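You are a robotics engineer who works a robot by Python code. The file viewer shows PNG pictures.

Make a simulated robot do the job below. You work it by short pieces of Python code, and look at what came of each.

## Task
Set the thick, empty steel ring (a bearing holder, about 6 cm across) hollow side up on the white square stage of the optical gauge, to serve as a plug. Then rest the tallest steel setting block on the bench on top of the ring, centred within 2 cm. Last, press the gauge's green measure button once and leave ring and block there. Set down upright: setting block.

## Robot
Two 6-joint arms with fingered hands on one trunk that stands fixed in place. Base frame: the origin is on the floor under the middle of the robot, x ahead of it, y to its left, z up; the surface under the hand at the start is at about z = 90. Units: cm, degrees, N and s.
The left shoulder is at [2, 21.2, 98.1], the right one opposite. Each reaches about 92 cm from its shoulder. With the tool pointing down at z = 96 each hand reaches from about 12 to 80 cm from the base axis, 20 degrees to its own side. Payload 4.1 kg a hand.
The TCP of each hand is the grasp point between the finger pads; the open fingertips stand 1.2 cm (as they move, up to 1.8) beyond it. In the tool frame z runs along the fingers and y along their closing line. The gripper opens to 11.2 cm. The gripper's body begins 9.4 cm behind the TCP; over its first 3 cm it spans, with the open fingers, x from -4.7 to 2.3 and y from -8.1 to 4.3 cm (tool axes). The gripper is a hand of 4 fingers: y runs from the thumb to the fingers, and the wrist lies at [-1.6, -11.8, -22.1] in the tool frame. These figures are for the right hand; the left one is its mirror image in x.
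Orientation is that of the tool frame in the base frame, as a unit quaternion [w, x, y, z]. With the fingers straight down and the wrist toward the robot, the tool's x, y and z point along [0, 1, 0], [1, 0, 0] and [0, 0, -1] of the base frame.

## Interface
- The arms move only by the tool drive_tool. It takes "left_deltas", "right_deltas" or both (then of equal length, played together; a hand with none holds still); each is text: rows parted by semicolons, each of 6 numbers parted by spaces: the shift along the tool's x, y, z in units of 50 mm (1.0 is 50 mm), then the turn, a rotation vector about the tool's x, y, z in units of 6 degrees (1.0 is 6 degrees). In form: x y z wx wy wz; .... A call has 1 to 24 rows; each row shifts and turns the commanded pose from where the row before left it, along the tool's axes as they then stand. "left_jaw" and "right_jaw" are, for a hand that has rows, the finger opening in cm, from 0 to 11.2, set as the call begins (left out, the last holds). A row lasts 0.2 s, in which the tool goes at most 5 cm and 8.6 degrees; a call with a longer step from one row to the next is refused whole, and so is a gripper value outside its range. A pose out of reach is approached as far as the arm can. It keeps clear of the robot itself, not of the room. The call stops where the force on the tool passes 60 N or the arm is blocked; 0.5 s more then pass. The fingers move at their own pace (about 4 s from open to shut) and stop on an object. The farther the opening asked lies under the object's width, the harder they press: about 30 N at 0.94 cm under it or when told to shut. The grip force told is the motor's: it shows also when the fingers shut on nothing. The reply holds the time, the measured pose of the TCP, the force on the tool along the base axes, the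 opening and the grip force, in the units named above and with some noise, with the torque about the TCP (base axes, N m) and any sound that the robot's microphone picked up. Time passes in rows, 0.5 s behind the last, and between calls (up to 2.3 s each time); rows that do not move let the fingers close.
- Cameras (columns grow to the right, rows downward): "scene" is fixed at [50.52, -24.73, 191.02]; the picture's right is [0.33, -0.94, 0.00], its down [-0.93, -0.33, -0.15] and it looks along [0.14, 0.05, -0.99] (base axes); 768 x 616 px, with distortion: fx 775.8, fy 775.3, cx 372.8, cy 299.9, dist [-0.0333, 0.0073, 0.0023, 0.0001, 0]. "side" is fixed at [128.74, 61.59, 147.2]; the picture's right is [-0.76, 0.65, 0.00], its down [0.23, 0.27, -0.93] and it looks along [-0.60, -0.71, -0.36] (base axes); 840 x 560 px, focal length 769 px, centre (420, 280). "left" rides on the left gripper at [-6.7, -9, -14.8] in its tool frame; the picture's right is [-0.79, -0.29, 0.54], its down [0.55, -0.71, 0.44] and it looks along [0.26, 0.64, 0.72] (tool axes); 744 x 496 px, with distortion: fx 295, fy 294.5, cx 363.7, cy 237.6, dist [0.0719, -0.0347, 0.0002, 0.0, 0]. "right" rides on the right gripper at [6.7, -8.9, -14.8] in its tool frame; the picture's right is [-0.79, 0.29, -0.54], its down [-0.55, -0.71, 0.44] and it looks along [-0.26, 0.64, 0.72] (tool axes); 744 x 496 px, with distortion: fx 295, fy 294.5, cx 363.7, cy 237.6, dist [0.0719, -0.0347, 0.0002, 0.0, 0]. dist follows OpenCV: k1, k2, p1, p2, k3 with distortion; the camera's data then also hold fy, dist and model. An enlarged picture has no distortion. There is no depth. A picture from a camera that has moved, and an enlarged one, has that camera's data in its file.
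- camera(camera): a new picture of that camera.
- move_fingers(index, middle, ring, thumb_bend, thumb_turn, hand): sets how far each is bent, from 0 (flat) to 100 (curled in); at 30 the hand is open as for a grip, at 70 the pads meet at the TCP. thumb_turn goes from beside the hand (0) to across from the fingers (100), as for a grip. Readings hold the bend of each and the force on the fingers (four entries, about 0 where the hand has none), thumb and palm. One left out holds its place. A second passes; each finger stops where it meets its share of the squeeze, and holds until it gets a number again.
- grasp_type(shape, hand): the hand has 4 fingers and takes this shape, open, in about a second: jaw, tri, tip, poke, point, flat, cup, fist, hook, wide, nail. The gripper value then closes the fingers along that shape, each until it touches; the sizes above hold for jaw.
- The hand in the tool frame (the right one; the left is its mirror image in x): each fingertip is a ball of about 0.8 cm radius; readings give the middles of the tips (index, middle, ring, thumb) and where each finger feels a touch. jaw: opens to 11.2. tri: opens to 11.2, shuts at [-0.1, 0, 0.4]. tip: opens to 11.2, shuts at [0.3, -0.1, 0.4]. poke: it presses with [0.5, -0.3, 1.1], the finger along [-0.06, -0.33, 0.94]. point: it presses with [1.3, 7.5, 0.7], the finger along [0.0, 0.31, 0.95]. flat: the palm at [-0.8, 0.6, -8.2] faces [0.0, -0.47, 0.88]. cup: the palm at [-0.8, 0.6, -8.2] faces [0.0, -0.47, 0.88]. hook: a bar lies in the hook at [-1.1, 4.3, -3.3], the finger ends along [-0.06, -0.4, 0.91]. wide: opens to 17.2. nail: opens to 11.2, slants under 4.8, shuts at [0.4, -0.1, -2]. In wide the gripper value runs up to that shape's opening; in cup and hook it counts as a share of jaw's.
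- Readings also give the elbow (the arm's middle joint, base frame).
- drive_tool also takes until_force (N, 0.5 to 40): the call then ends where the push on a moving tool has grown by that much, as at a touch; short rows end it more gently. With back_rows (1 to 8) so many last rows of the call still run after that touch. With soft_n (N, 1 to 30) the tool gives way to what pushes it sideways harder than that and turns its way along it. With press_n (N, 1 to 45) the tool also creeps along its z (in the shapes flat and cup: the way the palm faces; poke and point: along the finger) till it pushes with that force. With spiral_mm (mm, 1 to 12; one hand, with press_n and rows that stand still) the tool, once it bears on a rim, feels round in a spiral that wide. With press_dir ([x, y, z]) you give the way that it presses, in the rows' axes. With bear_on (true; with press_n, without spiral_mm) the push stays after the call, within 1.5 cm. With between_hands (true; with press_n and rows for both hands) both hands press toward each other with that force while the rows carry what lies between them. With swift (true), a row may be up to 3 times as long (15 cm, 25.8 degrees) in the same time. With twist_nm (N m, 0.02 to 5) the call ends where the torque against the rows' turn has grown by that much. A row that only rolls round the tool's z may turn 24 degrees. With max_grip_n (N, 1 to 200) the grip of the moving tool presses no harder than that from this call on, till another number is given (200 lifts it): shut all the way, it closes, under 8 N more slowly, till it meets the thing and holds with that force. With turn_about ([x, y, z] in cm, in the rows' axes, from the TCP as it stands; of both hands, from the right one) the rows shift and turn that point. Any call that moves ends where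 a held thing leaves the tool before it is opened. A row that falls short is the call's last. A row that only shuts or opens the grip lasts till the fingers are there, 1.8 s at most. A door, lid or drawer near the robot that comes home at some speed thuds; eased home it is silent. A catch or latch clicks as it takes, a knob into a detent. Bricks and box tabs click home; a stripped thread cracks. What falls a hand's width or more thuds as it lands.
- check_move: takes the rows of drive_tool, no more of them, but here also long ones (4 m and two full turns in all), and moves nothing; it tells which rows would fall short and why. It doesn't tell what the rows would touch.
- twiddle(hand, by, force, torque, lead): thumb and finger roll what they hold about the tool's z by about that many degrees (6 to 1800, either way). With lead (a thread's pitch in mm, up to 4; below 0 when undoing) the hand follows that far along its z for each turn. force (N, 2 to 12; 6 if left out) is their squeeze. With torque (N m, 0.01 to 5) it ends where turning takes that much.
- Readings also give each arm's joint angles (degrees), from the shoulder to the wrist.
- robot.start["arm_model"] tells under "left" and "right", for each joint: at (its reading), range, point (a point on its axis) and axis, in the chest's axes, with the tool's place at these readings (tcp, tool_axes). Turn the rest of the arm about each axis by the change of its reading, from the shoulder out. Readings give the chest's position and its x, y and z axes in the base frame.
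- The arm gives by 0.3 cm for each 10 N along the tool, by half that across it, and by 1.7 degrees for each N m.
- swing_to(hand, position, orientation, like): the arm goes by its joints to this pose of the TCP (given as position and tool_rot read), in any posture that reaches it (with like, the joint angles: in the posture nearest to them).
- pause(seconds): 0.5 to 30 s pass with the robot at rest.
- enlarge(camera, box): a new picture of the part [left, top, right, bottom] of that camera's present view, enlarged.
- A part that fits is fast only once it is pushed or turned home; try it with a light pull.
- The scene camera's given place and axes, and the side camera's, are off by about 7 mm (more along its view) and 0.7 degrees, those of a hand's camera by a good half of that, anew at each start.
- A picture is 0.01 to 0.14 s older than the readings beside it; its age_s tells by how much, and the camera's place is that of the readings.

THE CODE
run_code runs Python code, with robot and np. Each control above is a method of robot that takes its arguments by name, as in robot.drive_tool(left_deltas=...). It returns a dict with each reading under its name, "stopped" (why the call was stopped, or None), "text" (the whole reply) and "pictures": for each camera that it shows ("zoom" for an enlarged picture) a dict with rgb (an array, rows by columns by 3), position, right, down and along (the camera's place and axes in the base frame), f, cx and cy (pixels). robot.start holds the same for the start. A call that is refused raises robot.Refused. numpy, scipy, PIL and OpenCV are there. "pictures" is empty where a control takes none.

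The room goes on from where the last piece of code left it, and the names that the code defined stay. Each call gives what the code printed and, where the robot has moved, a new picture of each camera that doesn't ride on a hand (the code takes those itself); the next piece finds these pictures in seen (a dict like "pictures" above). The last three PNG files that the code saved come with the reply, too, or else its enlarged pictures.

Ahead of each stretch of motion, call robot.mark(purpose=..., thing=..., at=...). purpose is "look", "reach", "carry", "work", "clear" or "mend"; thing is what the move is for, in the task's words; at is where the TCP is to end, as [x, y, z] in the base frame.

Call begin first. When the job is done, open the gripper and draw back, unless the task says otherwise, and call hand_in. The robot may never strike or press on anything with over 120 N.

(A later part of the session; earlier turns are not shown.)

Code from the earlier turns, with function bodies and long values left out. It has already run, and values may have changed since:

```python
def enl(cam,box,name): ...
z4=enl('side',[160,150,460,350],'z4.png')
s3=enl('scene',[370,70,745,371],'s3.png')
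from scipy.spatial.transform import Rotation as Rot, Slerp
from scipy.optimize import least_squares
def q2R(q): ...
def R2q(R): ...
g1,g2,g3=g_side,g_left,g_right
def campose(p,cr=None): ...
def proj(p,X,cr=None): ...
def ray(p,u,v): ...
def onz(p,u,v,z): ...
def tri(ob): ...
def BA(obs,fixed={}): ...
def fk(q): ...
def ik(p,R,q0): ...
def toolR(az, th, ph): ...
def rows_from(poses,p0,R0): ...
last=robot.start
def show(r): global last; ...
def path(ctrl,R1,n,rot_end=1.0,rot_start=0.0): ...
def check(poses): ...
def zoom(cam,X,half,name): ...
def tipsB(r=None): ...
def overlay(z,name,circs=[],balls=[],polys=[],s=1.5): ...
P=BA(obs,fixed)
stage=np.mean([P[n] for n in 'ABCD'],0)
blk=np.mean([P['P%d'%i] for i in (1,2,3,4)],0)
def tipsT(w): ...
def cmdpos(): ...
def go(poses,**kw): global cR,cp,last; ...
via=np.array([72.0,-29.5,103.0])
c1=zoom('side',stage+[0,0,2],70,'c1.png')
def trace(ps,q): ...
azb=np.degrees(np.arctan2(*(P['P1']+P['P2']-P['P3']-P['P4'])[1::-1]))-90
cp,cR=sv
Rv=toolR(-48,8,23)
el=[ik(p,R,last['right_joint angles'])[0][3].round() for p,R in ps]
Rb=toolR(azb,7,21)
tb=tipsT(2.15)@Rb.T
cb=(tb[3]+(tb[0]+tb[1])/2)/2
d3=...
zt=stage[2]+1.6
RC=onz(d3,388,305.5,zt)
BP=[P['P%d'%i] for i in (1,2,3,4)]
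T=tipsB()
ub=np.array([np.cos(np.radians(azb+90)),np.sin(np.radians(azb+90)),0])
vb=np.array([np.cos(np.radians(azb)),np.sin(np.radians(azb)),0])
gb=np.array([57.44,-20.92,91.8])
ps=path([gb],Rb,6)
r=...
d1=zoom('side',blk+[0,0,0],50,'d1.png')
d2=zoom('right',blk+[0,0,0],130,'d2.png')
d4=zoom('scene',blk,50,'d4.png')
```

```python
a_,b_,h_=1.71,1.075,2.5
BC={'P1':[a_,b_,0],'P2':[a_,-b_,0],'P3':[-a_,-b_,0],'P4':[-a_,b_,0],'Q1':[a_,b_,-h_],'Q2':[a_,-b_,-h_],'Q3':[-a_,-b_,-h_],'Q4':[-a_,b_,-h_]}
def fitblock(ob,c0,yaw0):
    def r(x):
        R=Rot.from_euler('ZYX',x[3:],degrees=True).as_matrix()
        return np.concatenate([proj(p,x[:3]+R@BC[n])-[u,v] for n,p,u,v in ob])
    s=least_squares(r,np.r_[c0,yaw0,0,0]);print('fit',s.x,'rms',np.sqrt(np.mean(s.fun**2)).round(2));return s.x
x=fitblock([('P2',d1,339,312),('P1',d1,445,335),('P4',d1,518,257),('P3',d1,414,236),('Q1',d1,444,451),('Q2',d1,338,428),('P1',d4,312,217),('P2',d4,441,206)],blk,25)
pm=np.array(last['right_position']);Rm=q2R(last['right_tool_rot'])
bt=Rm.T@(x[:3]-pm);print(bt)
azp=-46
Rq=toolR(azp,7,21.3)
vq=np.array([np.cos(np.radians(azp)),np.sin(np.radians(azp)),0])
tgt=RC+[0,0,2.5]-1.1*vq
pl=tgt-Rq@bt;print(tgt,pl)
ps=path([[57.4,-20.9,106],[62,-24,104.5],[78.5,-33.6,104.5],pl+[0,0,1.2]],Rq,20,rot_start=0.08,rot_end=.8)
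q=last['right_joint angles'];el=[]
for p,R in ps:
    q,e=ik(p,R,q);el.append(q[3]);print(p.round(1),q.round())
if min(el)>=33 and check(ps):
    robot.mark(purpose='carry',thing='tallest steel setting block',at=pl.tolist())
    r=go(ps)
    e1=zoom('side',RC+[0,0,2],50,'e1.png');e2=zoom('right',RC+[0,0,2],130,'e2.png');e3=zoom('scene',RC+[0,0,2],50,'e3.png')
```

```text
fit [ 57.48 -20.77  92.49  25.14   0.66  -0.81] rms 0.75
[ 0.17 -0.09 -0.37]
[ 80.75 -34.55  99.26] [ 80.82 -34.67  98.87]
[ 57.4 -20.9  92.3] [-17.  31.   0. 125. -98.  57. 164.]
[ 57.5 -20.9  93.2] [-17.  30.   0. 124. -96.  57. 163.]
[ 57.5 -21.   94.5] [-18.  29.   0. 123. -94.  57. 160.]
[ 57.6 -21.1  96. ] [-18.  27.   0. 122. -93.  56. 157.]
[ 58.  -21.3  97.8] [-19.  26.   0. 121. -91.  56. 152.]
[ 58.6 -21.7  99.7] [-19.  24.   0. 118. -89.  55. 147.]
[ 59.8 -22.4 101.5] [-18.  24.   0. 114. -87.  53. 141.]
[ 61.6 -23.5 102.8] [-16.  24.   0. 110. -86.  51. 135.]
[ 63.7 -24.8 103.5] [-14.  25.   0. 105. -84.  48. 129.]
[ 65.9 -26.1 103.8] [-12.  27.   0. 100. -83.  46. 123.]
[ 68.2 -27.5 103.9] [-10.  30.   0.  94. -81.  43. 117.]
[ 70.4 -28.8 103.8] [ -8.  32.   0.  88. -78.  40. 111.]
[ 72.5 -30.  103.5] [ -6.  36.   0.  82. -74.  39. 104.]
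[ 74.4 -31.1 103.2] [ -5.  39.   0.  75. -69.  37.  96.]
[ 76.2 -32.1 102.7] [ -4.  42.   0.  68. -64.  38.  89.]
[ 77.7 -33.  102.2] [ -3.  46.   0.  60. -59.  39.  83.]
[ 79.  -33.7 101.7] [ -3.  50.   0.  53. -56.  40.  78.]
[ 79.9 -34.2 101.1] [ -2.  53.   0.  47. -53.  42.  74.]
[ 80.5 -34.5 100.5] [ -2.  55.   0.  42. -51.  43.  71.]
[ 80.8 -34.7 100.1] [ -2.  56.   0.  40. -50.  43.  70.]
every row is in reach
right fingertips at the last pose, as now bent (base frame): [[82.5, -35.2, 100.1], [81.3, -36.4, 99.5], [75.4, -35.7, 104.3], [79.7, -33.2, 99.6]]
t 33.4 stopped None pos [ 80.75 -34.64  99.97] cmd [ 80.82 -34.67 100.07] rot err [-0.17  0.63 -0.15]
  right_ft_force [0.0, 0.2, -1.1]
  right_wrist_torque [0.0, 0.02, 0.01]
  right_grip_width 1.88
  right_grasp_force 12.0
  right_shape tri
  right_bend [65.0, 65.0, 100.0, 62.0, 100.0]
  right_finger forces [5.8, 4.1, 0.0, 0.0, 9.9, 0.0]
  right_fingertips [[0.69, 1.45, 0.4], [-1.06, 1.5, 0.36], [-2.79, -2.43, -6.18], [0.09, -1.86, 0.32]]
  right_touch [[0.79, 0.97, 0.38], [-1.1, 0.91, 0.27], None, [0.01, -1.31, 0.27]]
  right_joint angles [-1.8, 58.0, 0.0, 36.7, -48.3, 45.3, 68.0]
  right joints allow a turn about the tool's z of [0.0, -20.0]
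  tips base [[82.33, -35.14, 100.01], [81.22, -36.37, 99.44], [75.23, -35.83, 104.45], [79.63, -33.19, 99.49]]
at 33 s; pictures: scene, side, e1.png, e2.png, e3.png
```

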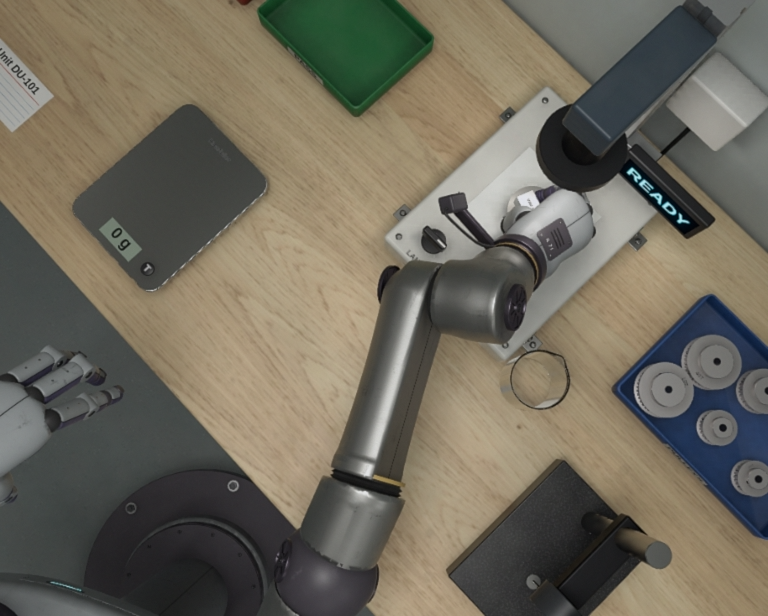

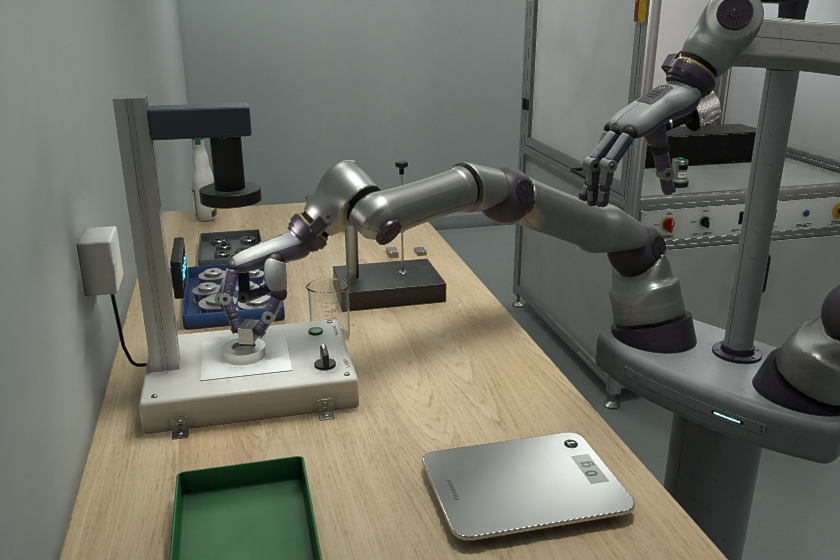

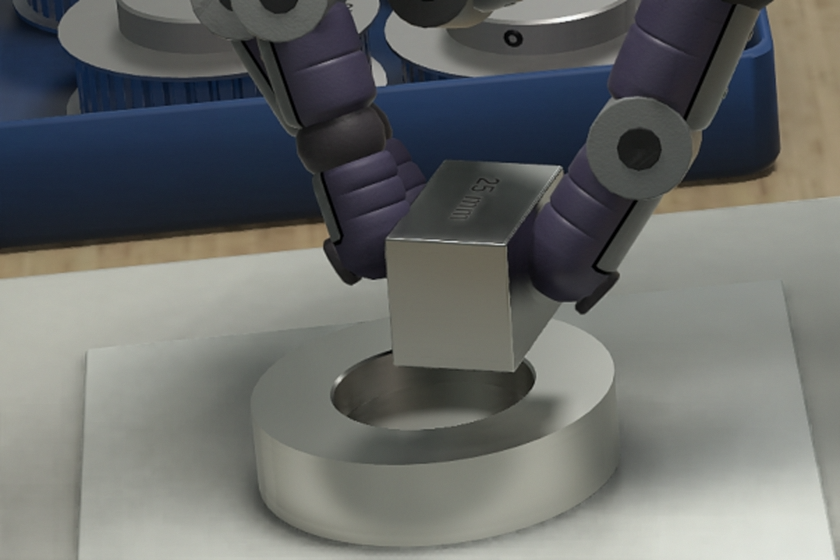

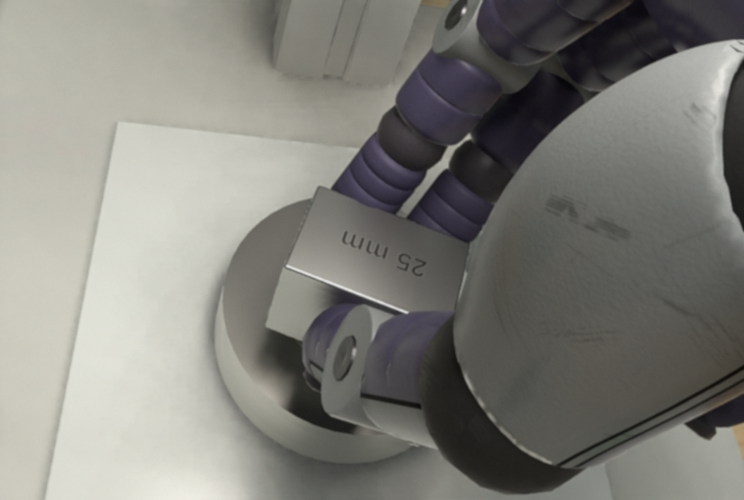

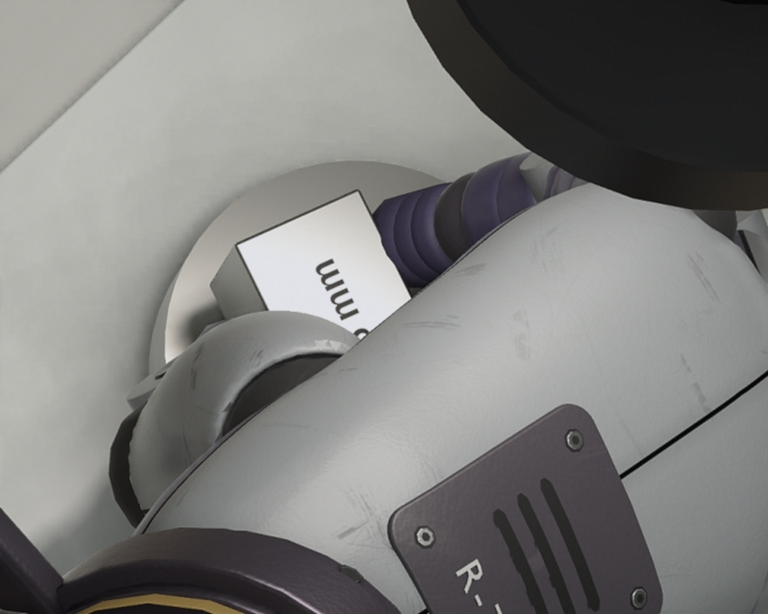

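```python
x=fitblock([('P2',e1,387,238),('P1',e1,506,245),('P4',e1,563,166),('P3',e1,445,160),('Q1',e1,513,372),('Q2',e1,394,365),('P1',e3,236,243),('P2',e3,358,190),('Q1',e3,210,285)],tgt+[0,0,1.1],44)
Rbk=Rot.from_euler('ZYX',x[3:],degrees=True).as_matrix()
for n in BC: print(n,x[:3]+Rbk@BC[n])
bot=x[:3]+Rbk@[0,0,-2.5]
Rz=Rot.from_euler('Z',x[3],degrees=True).as_matrix()
print('bottom centre rel ring',Rz.T@(bot-RC))
```

```text
fit [ 80.77 -34.49 100.51  44.03  -0.35  -1.32] rms 0.76
P1 [ 81.25 -32.53 100.49]
P2 [ 82.74 -34.08 100.54]
P3 [ 80.28 -36.45 100.52]
P4 [ 78.79 -34.91 100.47]
Q1 [ 81.3  -32.56  97.99]
Q2 [ 82.79 -34.11  98.04]
Q3 [ 80.34 -36.48  98.02]
Q4 [ 78.84 -34.94  97.97]
bottom centre rel ring [0.07 1.07 1.25]
at 33 s; pictures: none, as the robot has not moved
```

```python
Rq=toolR(azp,6.2,21.5)
dn=np.array([80.78,-34.68,98.55])
robot.mark(purpose='carry',thing='tallest steel setting block',at=dn.tolist())
r=go(path([dn],Rq,7,rot_end=0.6),until_force=2)
e1=zoom('side',RC+[0,0,2],50,'e1.png');e2=zoom('right',RC+[0,0,2],130,'e2.png');e3=zoom('scene',RC+[0,0,2],50,'e3.png')
```

```text
t 35.4 stopped stopped in row 7 (right hand): the force on the tool changed by as much as was asked; the commanded pose now lies on the row's line, as far along as the tool got pos [ 80.78 -34.56  98.82] cmd [ 80.79 -34.67  98.78] rot err [0. 0. 0.]
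  right_ft_force [-0.3, 0.2, 0.9]
  right_wrist_torque [0.0, -0.01, -0.01]
  right_grip_width 1.88
  right_grasp_force 12.2
  right_shape tri
  right_bend [65.0, 65.0, 100.0, 62.0, 100.0]
  right_finger forces [6.0, 4.3, 0.0, 0.1, 10.1, 0.0]
  right_fingertips [[0.69, 1.45, 0.4], [-1.06, 1.5, 0.36], [-2.79, -2.43, -6.18], [0.09, -1.86, 0.32]]
  right_touch [[0.8, 1.02, 0.34], [-1.16, 0.85, 0.3], None, [0.01, -1.29, 0.21]]
  right_joint angles [-1.2, 57.6, 0.0, 39.3, -48.5, 43.6, 69.5]
  right joints allow a turn about the tool's z of [0.0, -20.0]
  stopped in row 7 (right hand) the force on the tool changed by as much as was asked; the commanded pose now lies on the row's line, as far along as the tool got
  tips base [[82.36, -35.06, 98.84], [81.24, -36.28, 98.26], [75.28, -35.82, 103.3], [79.66, -33.11, 98.37]]
at 35 s; pictures: scene, side, e1.png, e2.png, e3.png
```

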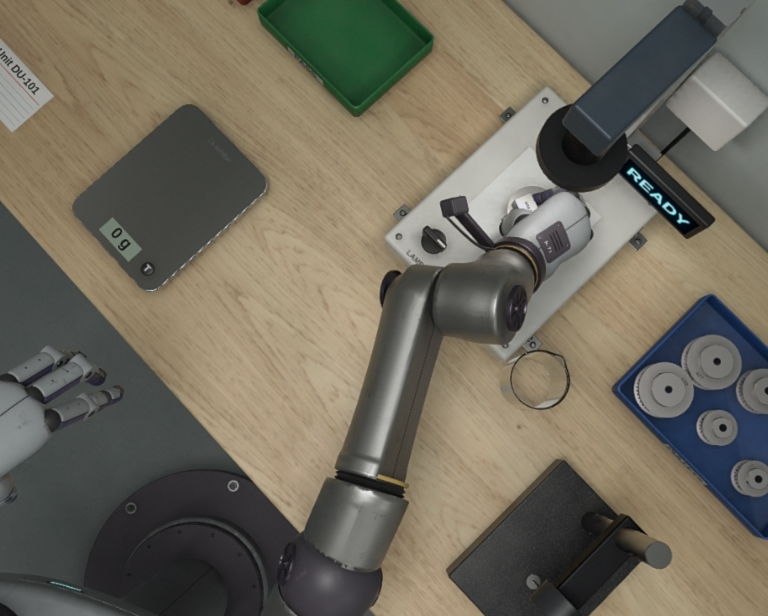

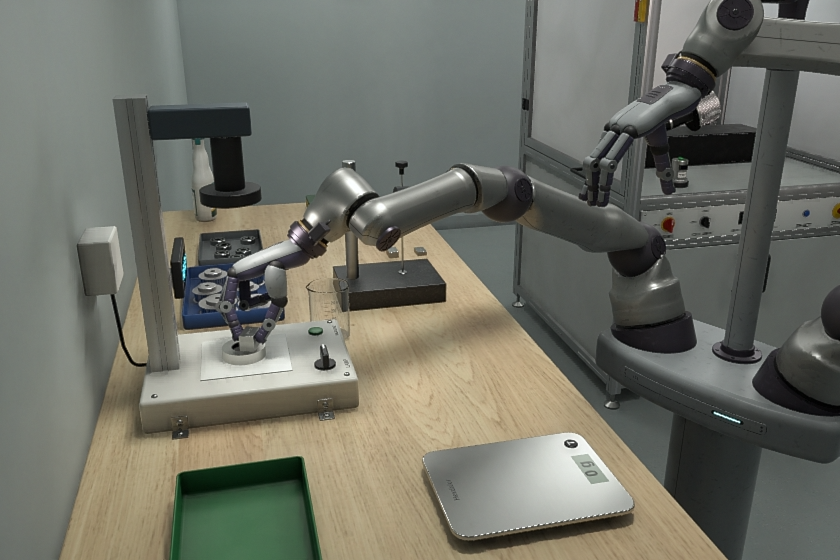

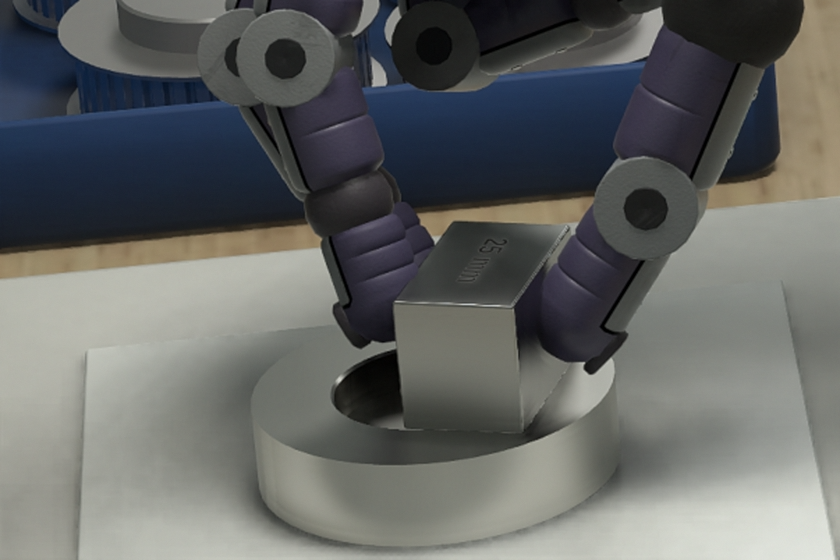

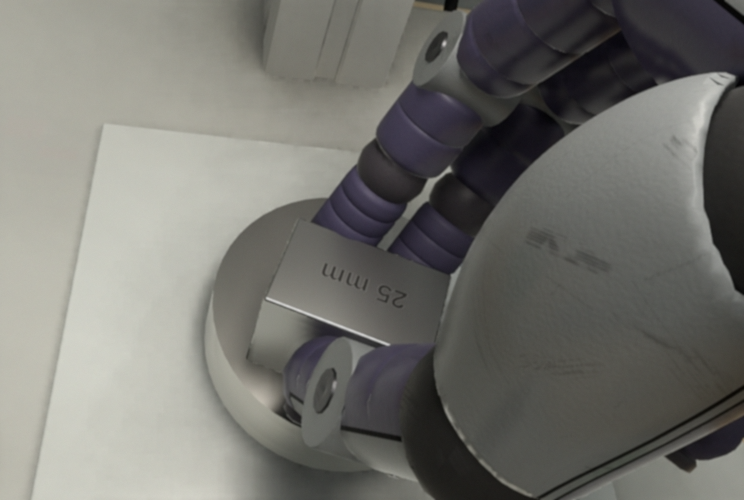

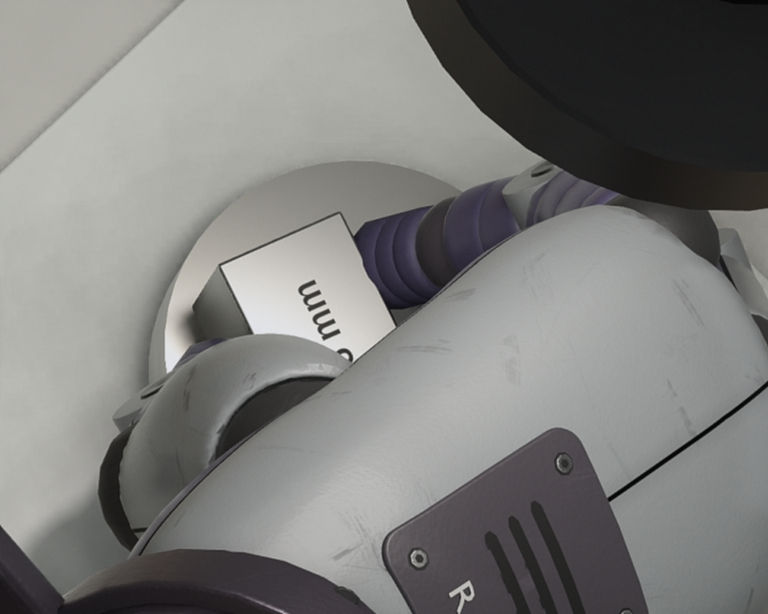

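```python
robot.mark(purpose='clear',thing='tallest steel setting block',at=[72.0,-35.5,104.0])
r=go([(cp,cR)],right_jaw=4.6)
e1=zoom('side',RC+[0,0,2],50,'e1.png');e3=zoom('scene',RC+[0,0,2],50,'e3.png')
# plan the press
btn=P['btn'];fd=np.array([-0.06,-0.33,0.94]);pt=np.array([0.5,-0.3,1.1])
for az,th,ph in [(-40,15,10),(-35,18,5),(-30,19,0),(-40,12,15)]:
    R=toolR(az,th,ph);q,e=ik(btn-R@pt,R,last['right_joint angles']);print(az,th,ph,R@fd,q.round(),e.round(2),fk(q)[2][5])
```

```text
t 36.9 stopped None pos [ 80.8  -34.54  98.81] cmd [ 80.79 -34.67  98.78] rot err [0.1  0.04 0.02]
  right_ft_force [-0.3, 0.0, -0.4]
  right_mean force [-0.06, -0.16, 0.11]
  right_wrist_torque [-0.01, 0.01, 0.0]
  right_grip_width 4.57
  right_grasp_force 0.1
  right_shape tri
  right_bend [53.0, 54.0, 94.0, 53.0, 100.0]
  right_finger forces [0.0, 0.1, 0.0, 0.0, 0.0, 0.1]
  right_fingertips [[0.85, 3.1, 0.51], [-1.14, 3.06, 0.4], [-2.64, -2.18, -4.64], [0.04, -3.2, 0.33]]
  right_joint angles [-1.2, 57.6, 0.0, 39.4, -48.5, 43.5, 69.6]
  right joints allow a turn about the tool's z of [0.0, -20.0]
  tips base [[83.65, -36.1, 98.95], [82.3, -37.43, 98.33], [76.08, -35.6, 101.94], [78.73, -32.16, 98.2]]
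-40 15 10 [ 0.01  0.13 -0.99] [   5.   31.    0.  102. -110.   34.  123.] 0.0 [ 51.54 -29.42 114.2 ]
-35 18 5 [-0.01  0.03 -1.  ] [   5.   31.    0.  102. -115.   35.  122.] 0.0 [ 51.3  -28.67 113.72]
-30 19 0 [-0.04 -0.05 -1.  ] [   5.   32.    0.  102. -116.   35.  117.] 0.0 [ 51.42 -28.24 113.66]
-40 12 15 [ 0.02  0.23 -0.97] [   7.   30.    0.  101. -109.   27.  124.] 0.0 [ 51.16 -31.63 114.46]
at 37 s; pictures: scene, side, e1.png, e3.png
```

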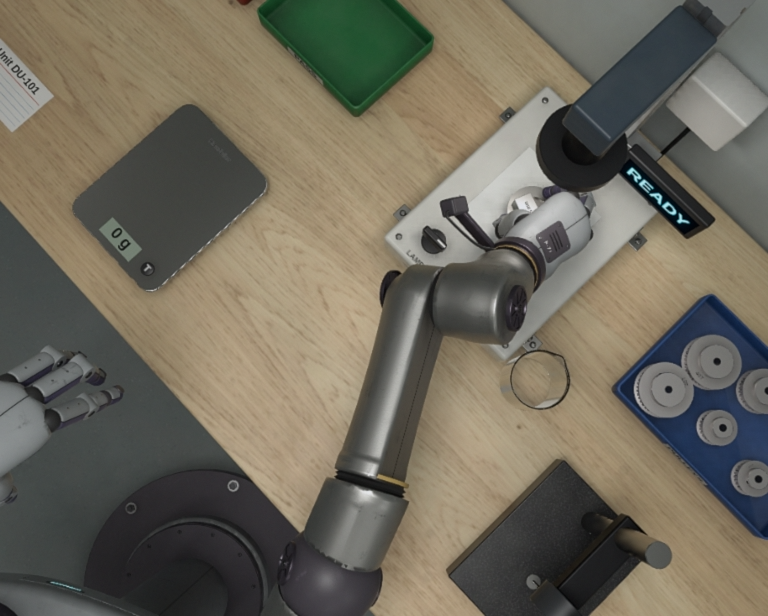

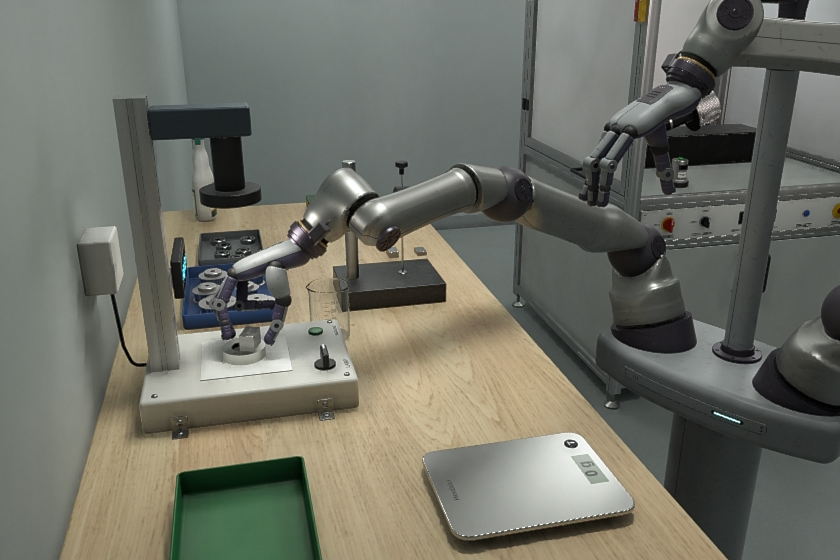

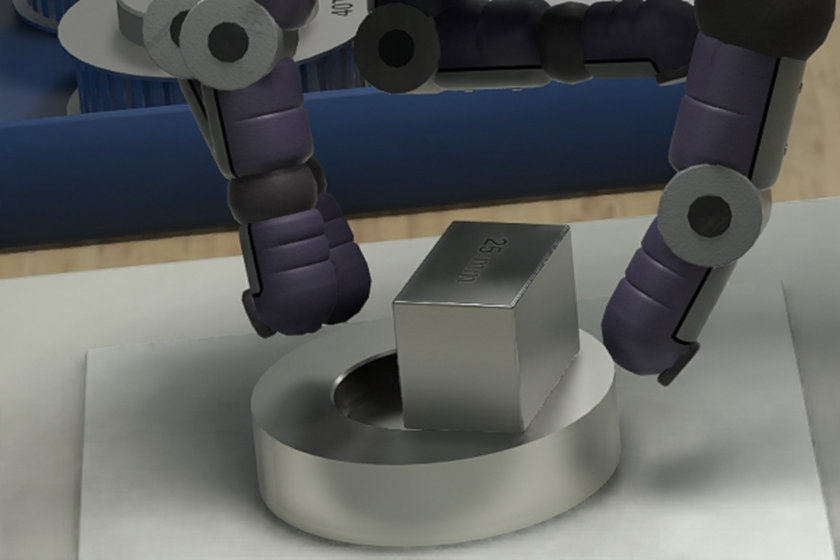

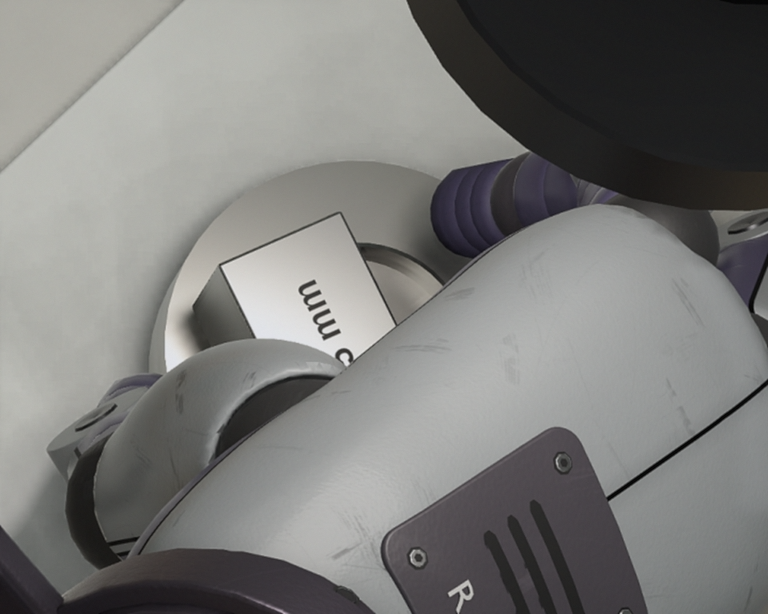

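```python
bk=tri([(z4,471,379),(g2,558,87),(g3,584,401)]);print(bk,np.linalg.norm(onz(z4,415,379,bk[2])-onz(z4,529,379,bk[2]))/2)
G=np.array([[x_,y_,z_] for x_ in np.linspace(-5.2,2.6,9) for y_ in np.linspace(-6.1,4.5,12) for z_ in np.linspace(-14,-2.6,12)])
def clr(p,R):
    X=G@R.T+p;dr=np.maximum(np.linalg.norm(X[:,:2]-bk[:2],axis=1)-3.7,0);dz=np.maximum(X[:,2]-bk[2],0);return np.hypot(dr,dz).min()
for az,th,ph in [(-40,15,10),(-30,10,0),(-30,10,-8),(-20,8,-5),(-30,5,-5),(-40,5,-5),(-20,5,0),(-10,8,0),(-30,0,0)]:
    R=toolR(az,th,ph);p=btn-R@pt-[0,0,.3];q,e=ik(p,R,[5,31,0,102,-110,34,123]);print(az,th,ph,R@fd,q.round(),e.round(2),'clear',clr(p,R).round(1))
```

```text
[ 61.32 -42.17  99.39] 3.5020267158285994
-40 15 10 [ 0.01  0.13 -0.99] [   5.   31.    0.  102. -110.   33.  124.] 0.0 clear 0.0
-30 10 0 [-0.17  0.03 -0.98] [  2.  34.   0.  94. -89.  34.  92.] 0.0 clear 0.0
-30 10 -8 [-0.24 -0.08 -0.97] [ -1.  37.   0.  90. -86.  43.  86.] 0.0 clear 0.4
-20 8 -5 [-0.23 -0.07 -0.97] [  2.  34.   0.  91. -81.  31.  74.] 0.0 clear 0.0
-30 5 -5 [-0.29  0.   -0.96] [ -1.  38.   0.  84. -73.  42.  74.] 0.0 clear 0.2
-40 5 -5 [-0.28  0.05 -0.96] [ -3.  40.   0.  80. -72.  50.  81.] 0.0 clear 0.6
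-20 5 0 [-0.25  0.03 -0.97] [  2.  35.   0.  86. -66.  29.  62.] 0.0 clear 0.0
-10 8 0 [-0.2  -0.03 -0.98] [  5.  33.   0.  90. -66.  19.  53.] 0.0 clear 0.0
-30 0 0 [-0.32  0.11 -0.94] [ -1.  39.   0.  77. -57.  42.  62.] 0.0 clear 0.0
at 37 s; pictures: none, as the robot has not moved
```

```python
def box(a,b,c): return np.array([[x_,y_,z_] for x_ in np.linspace(*a,6) for y_ in np.linspace(*b,10) for z_ in np.linspace(*c,10)])
G=np.vstack([box((-4.7,0),(-3.5,4),(-9,-2.6)),box((-1.5,2.6),(-6.1,-1),(-12,-1.3)),box((-5.2,2.6),(-8,4.5),(-14,-7))])
for az,th,ph in [(-45,8,0),(-45,6,-5),(-45,6,-10),(-55,8,0),(-55,6,-6),(-40,5,-5),(-30,5,-5),(-50,10,-8)]:
    R=toolR(az,th,ph);p=btn-R@pt-[0,0,.3];q,e=ik(p,R,[5,31,0,102,-110,34,123]);print(az,th,ph,R@fd,q.round(),e.round(2),'clear',clr(p,R).round(1))
Rk=toolR(-48,7,-5)
hk=btn-Rk@pt+[0,0,7.0]
# lift-out: keep the lean until clear, then roll upright
ps0=path([[80.6,-34.9,103.6],[78.0,-35.8,104.2],hk],Rk,16)
Rmid=toolR(-46,8.5,22)
sl=Slerp([0,3,6,16],Rot.from_matrix([cR,Rmid,Rmid,Rk]))
ps=[(p,sl(i+1).as_matrix()) for i,(p,_) in enumerate(ps0)]
q=last['right_joint angles'];tt=np.array(last['right_fingertips']);bc=np.array([80.72,-34.45,99.26]);el=[]
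for p,R in ps:
    q,e=ik(p,R,q);el.append(q[3]);t=(tt@R.T+p-bc)@Rz
    d=np.linalg.norm(np.maximum(np.abs(t+[0,0,1.25])-[1.71,1.08,1.25],0),axis=1)-.8
    print(p.round(1),q.round(),d)
check(ps)
```

```text
-45 8 0 [-0.18  0.1  -0.98] [ -2.  38.   0.  86. -79.  48.  95.] 0.0 clear 0.8
-45 6 -5 [-0.26  0.06 -0.96] [ -4.  42.   0.  79. -73.  55.  86.] 0.0 clear 1.1
-45 6 -10 [-0.32  0.01 -0.94] [ -5.  45.   0.  74. -72.  60.  82.] 0.0 clear 1.6
-55 8 0 [-0.16  0.13 -0.98] [ -5.  42.   0.  81. -76.  57. 100.] 0.0 clear 0.7
-55 6 -6 [-0.26  0.1  -0.96] [ -6.  46.   0.  71. -70.  65.  89.] 0.0 clear 1.2
-40 5 -5 [-0.28  0.05 -0.96] [ -3.  40.   0.  80. -72.  50.  81.] 0.0 clear 1.1
-30 5 -5 [-0.29  0.   -0.96] [ -1.  38.   0.  84. -73.  42.  74.] 0.0 clear 0.7
-50 10 -8 [-0.25  0.   -0.97] [ -6.  44.   0.  78. -77.  62.  93.] 0.0 clear 1.4
[ 80.8 -34.7  99.1] [ -1.  56.   0.  44. -52.  41.  73.] [1.43 1.46 3.28 1.06]
[ 80.7 -34.7  99.6] [ -1.  54.   0.  46. -54.  40.  75.] [1.5  1.46 3.7  1.05]
[ 80.6 -34.8 100.4] [ -1.  53.   0.  49. -56.  39.  77.] [1.8  1.56 4.35 1.12]
[ 80.3 -34.9 101.3] [ -1.  52.   0.  48. -55.  39.  76.] [2.31 1.9  5.27 1.59]
[ 79.7 -35.1 102.2] [ -2.  51.   0.  50. -55.  39.  76.] [2.91 2.41 6.4  2.41]
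[ 78.7 -35.3 103. ] [ -2.  48.   0.  55. -57.  38.  78.] [3.39 3.   7.6  3.33]
[ 77.4 -35.4 103.4] [ -2.  46.   0.  57. -58.  41.  78.] [3.66 3.73 8.82 4.32]
[ 76.  -35.6 103.7] [ -3.  44.   0.  60. -60.  43.  79.] [4.04 4.59 9.98 5.42]
[ 74.6 -35.7 103.8] [ -3.  43.   0.  63. -61.  46.  80.] [ 4.54  5.47 11.08  6.58]
[ 73.3 -35.8 103.8] [ -4.  41.   0.  65. -63.  48.  81.] [ 5.12  6.34 12.12  7.74]
[ 72.  -35.9 103.8] [ -5.  40.   0.  67. -64.  50.  81.] [ 5.78  7.21 13.09  8.87]
[ 70.9 -35.9 103.8] [ -5.  39.   0.  69. -65.  53.  81.] [ 6.5   8.07 13.95  9.9 ]
[ 69.9 -36.  103.7] [ -6.  39.   0.  70. -66.  55.  81.] [ 7.19  8.85 14.67 10.79]
[ 69.1 -36.  103.7] [ -7.  39.   0.  69. -66.  58.  80.] [ 7.77  9.51 15.23 11.5 ]
[ 68.6 -36.  103.6] [ -7.  40.   0.  68. -66.  61.  78.] [ 8.21 10.   15.59 12.02]
[ 68.3 -36.  103.6] [ -8.  41.   0.  66. -66.  64.  77.] [ 8.47 10.3  15.76 12.32]
every row is in reach
right fingertips at the last pose, as now bent (base frame): [[71.1, -37.7, 103.5], [69.6, -39.0, 103.7], [64.8, -35.4, 108.2], [66.2, -33.6, 103.0]]
at 37 s; pictures: scene, side
```

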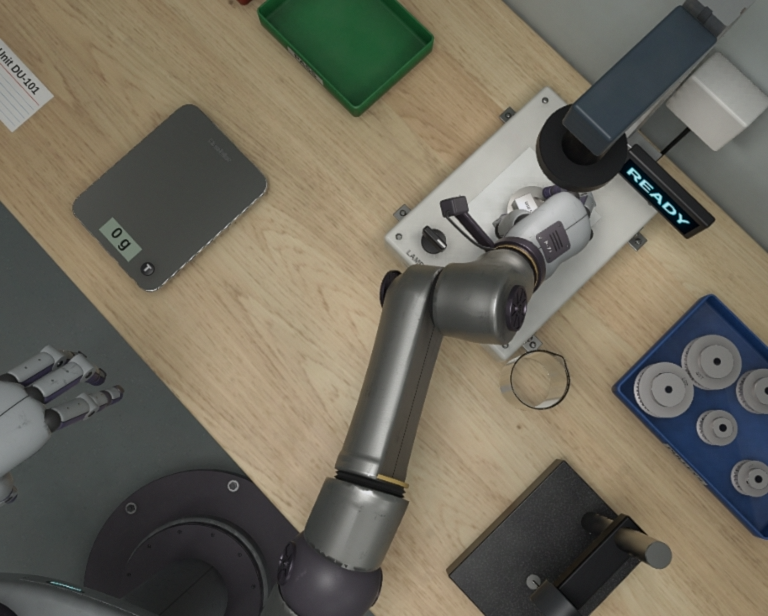

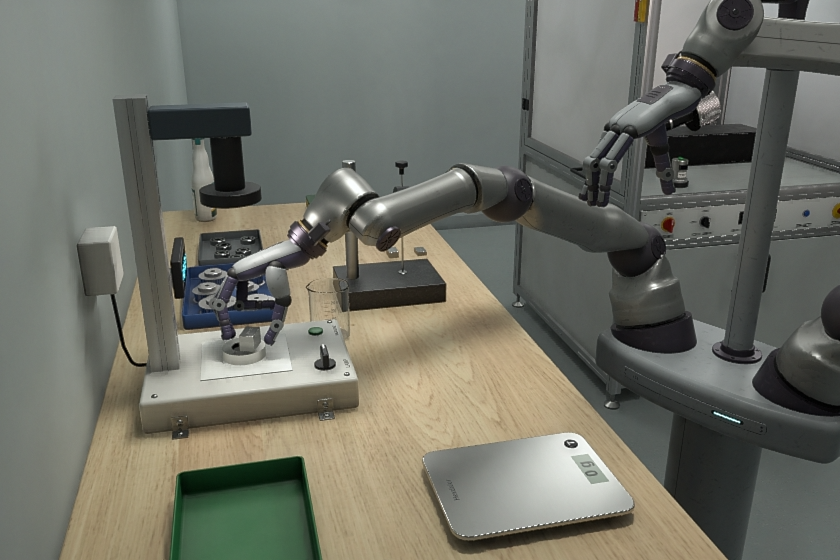

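```python
Rk=toolR(-45,8,-8)
hk=btn-Rk@pt+[0,0,5.5]
ps0=path([[80.6,-34.9,103.8],[77.5,-35.8,104.4],hk],Rk,15)
sl=Slerp([0,3,6,15],Rot.from_matrix([cR,Rmid,Rmid,Rk]))
ps=[(p,sl(i+1).as_matrix()) for i,(p,_) in enumerate(ps0)]
if check(ps):
    robot.mark(purpose='reach',thing='green measure button',at=hk.tolist())
    r=go(ps)
    r=robot.grasp_type(shape='poke',hand='right');show(r)
    f1=zoom('side',btn+[3,0,5],110,'f1.png');f2=zoom('right',btn+[0,0,3],170,'f2.png');f3=zoom('scene',RC+[0,0,2],50,'f3.png')
```

```text
every row is in reach
right fingertips at the last pose, as now bent (base frame): [[71.2, -37.6, 102.0], [69.7, -38.9, 102.4], [64.9, -35.3, 106.7], [66.1, -33.8, 101.4]]
t 40.3 stopped None pos [ 68.35 -35.9  102.22] cmd [ 68.33 -35.95 102.14] rot err [-0.08 -0.13 -0.16]
  right_ft_force [-0.4, -0.6, 0.1]
  right_wrist_torque [-0.07, -0.02, 0.01]
  right_grip_width 4.6
  right_grasp_force 0.1
  right_shape tri
  right_bend [53.0, 54.0, 94.0, 53.0, 100.0]
  right_finger forces [0.0, 0.0, 0.0, 0.0, 0.0, 0.0]
  right_fingertips [[0.85, 3.1, 0.51], [-1.14, 3.06, 0.4], [-2.73, -2.09, -4.66], [0.04, -3.2, 0.33]]
  right_joint angles [-7.5, 41.7, 0.0, 69.8, -69.7, 62.6, 77.4]
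  right joints allow a turn about the tool's z of [30.0, -70.0]
  tips base [[71.12, -37.6, 102.04], [69.67, -38.91, 102.42], [64.93, -35.38, 106.87], [66.15, -33.69, 101.44]]
t 41.9 stopped None pos [ 68.35 -35.91 102.22] cmd [ 68.33 -35.95 102.14] rot err [-0.08 -0.13 -0.16]
  right_ft_force [0.2, 0.0, 0.5]
  right_wrist_torque [0.0, 0.03, -0.02]
  right_grip_width 0.0
  right_grasp_force 0.0
  right_shape poke
  right_bend [67.0, 86.0, 91.0, 100.0, 93.0]
  right_finger forces [0.1, 0.0, 0.0, 0.0, 0.0, 0.1]
  right_fingertips [[0.66, 0.62, 0.6], [-1.09, -1.06, -2.6], [-2.67, -1.94, -4.02], [1.34, -0.1, -4.22]]
  right_joint angles [-7.5, 41.7, 0.0, 69.8, -69.7, 62.6, 77.4]
  tips base [[69.26, -36.01, 101.63], [66.83, -35.4, 104.77], [65.08, -35.58, 106.25], [69.24, -34.09, 106.16]]
at 42 s; pictures: scene, side, f1.png, f2.png, f3.png
```

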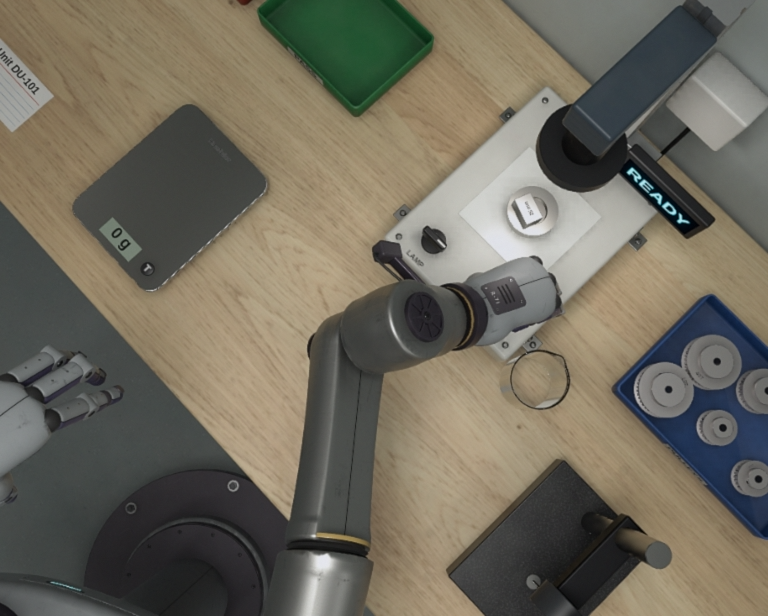

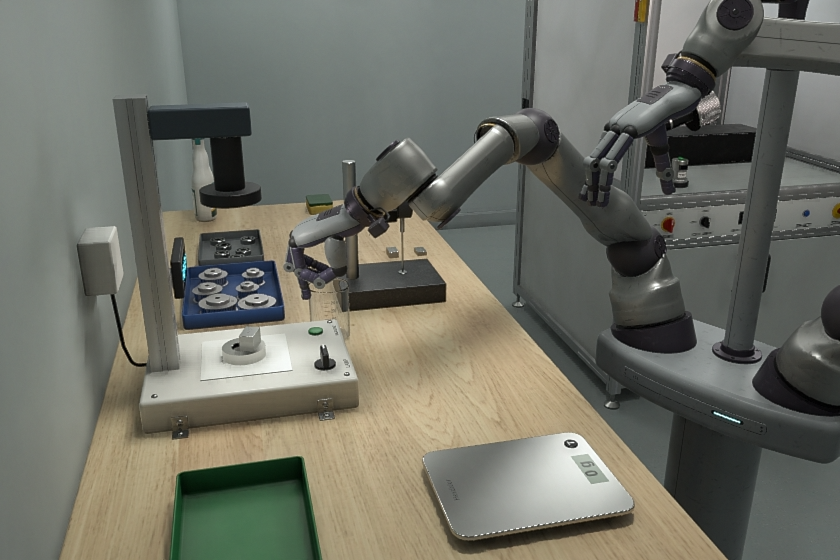

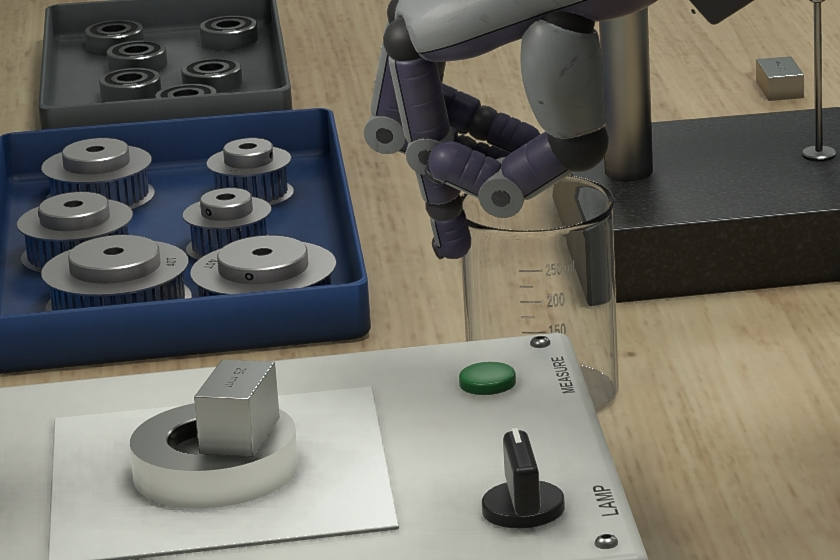

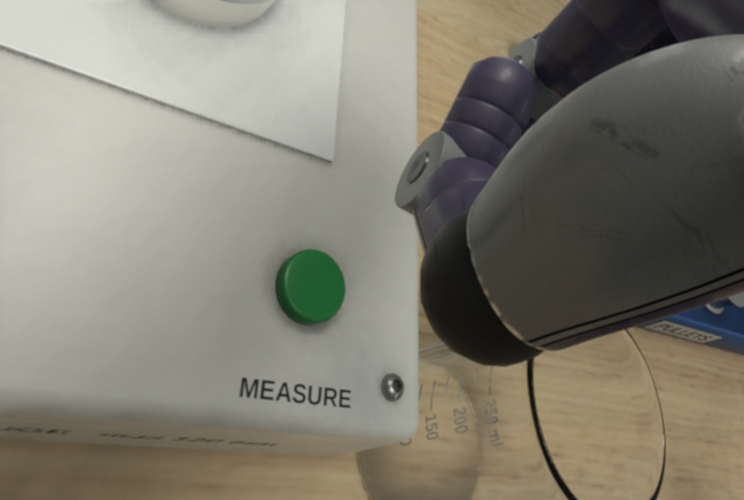

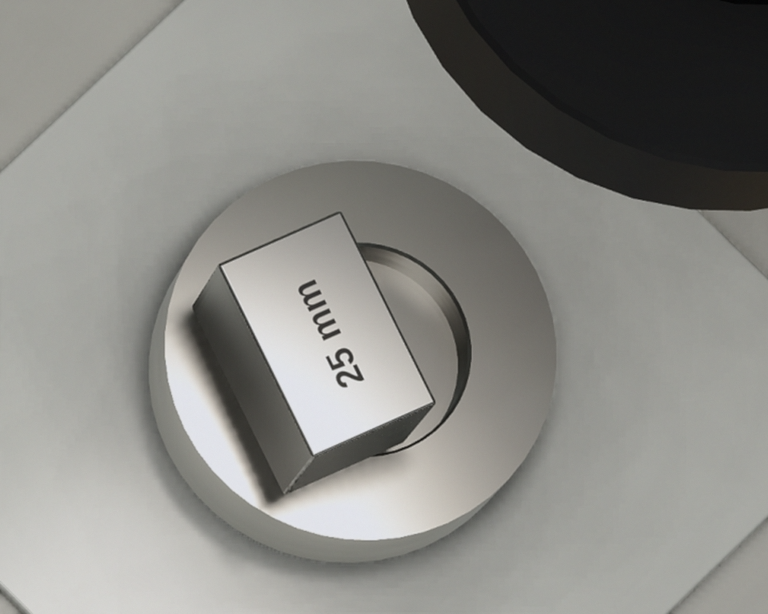

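```python
x=fitblock([('P2',e1,392,302),('P1',e1,513,307),('P4',e1,570,224),('P3',e1,455,221),('Q1',e1,524,431),('Q2',e1,403,427),('P1',f3,219,264),('P2',f3,341,212),('P3',f3,435,403),('P4',f3,313,456),('Q4',f3,285,495)],tgt,44)
print('offset',np.linalg.norm(x[:2]-RC[:2]))
print('btn',tri([(s3,265,489),(f1,487,374),(f2,315,286)]),btn)
h2_=btn-Rk@np.array([0.6,0.2,0.45])+[0,0,0.8+1.3]
robot.mark(purpose='reach',thing='green measure button',at=h2_.tolist())
r=go(path([h2_],Rk,5))
f1=zoom('side',btn+[0,0,3],60,'f1.png');f2=zoom('left',btn+[0,0,3],70,'f2.png');f3=zoom('scene',btn+[0,0,3],110,'f3.png')
```

```text
fit [ 80.74 -34.47  99.31  43.69   0.54  -0.27] rms 1.24
offset 1.1632148060975047
btn [ 68.47 -35.6   95.43] [ 68.48 -35.61  95.45]
t 43.3 stopped None pos [ 67.92 -35.77  98.13] cmd [ 67.91 -35.79  98.05] rot err [-0.13 -0.03 -0.17]
  right_ft_force [0.0, 0.4, 0.2]
  right_wrist_torque [0.04, 0.02, 0.0]
  right_grip_width 0.0
  right_grasp_force 0.2
  right_shape poke
  right_bend [71.0, 90.0, 94.0, 100.0, 100.0]
  right_finger forces [0.1, 0.0, 0.1, 0.0, 0.1, 0.0]
  right_fingertips [[0.62, 0.0, 0.34], [-1.08, -1.57, -3.4], [-2.65, -2.09, -4.48], [0.73, -0.35, -4.47]]
  right_joint angles [-5.9, 41.6, 0.0, 77.8, -74.3, 58.7, 85.4]
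  right joints allow a turn about the tool's z of [40.0, -80.0]
  tips base [[68.36, -35.41, 97.71], [66.05, -34.73, 101.39], [64.57, -35.23, 102.59], [68.2, -34.14, 102.36]]
at 43 s; pictures: scene, side, f1.png, f2.png, f3.png
```

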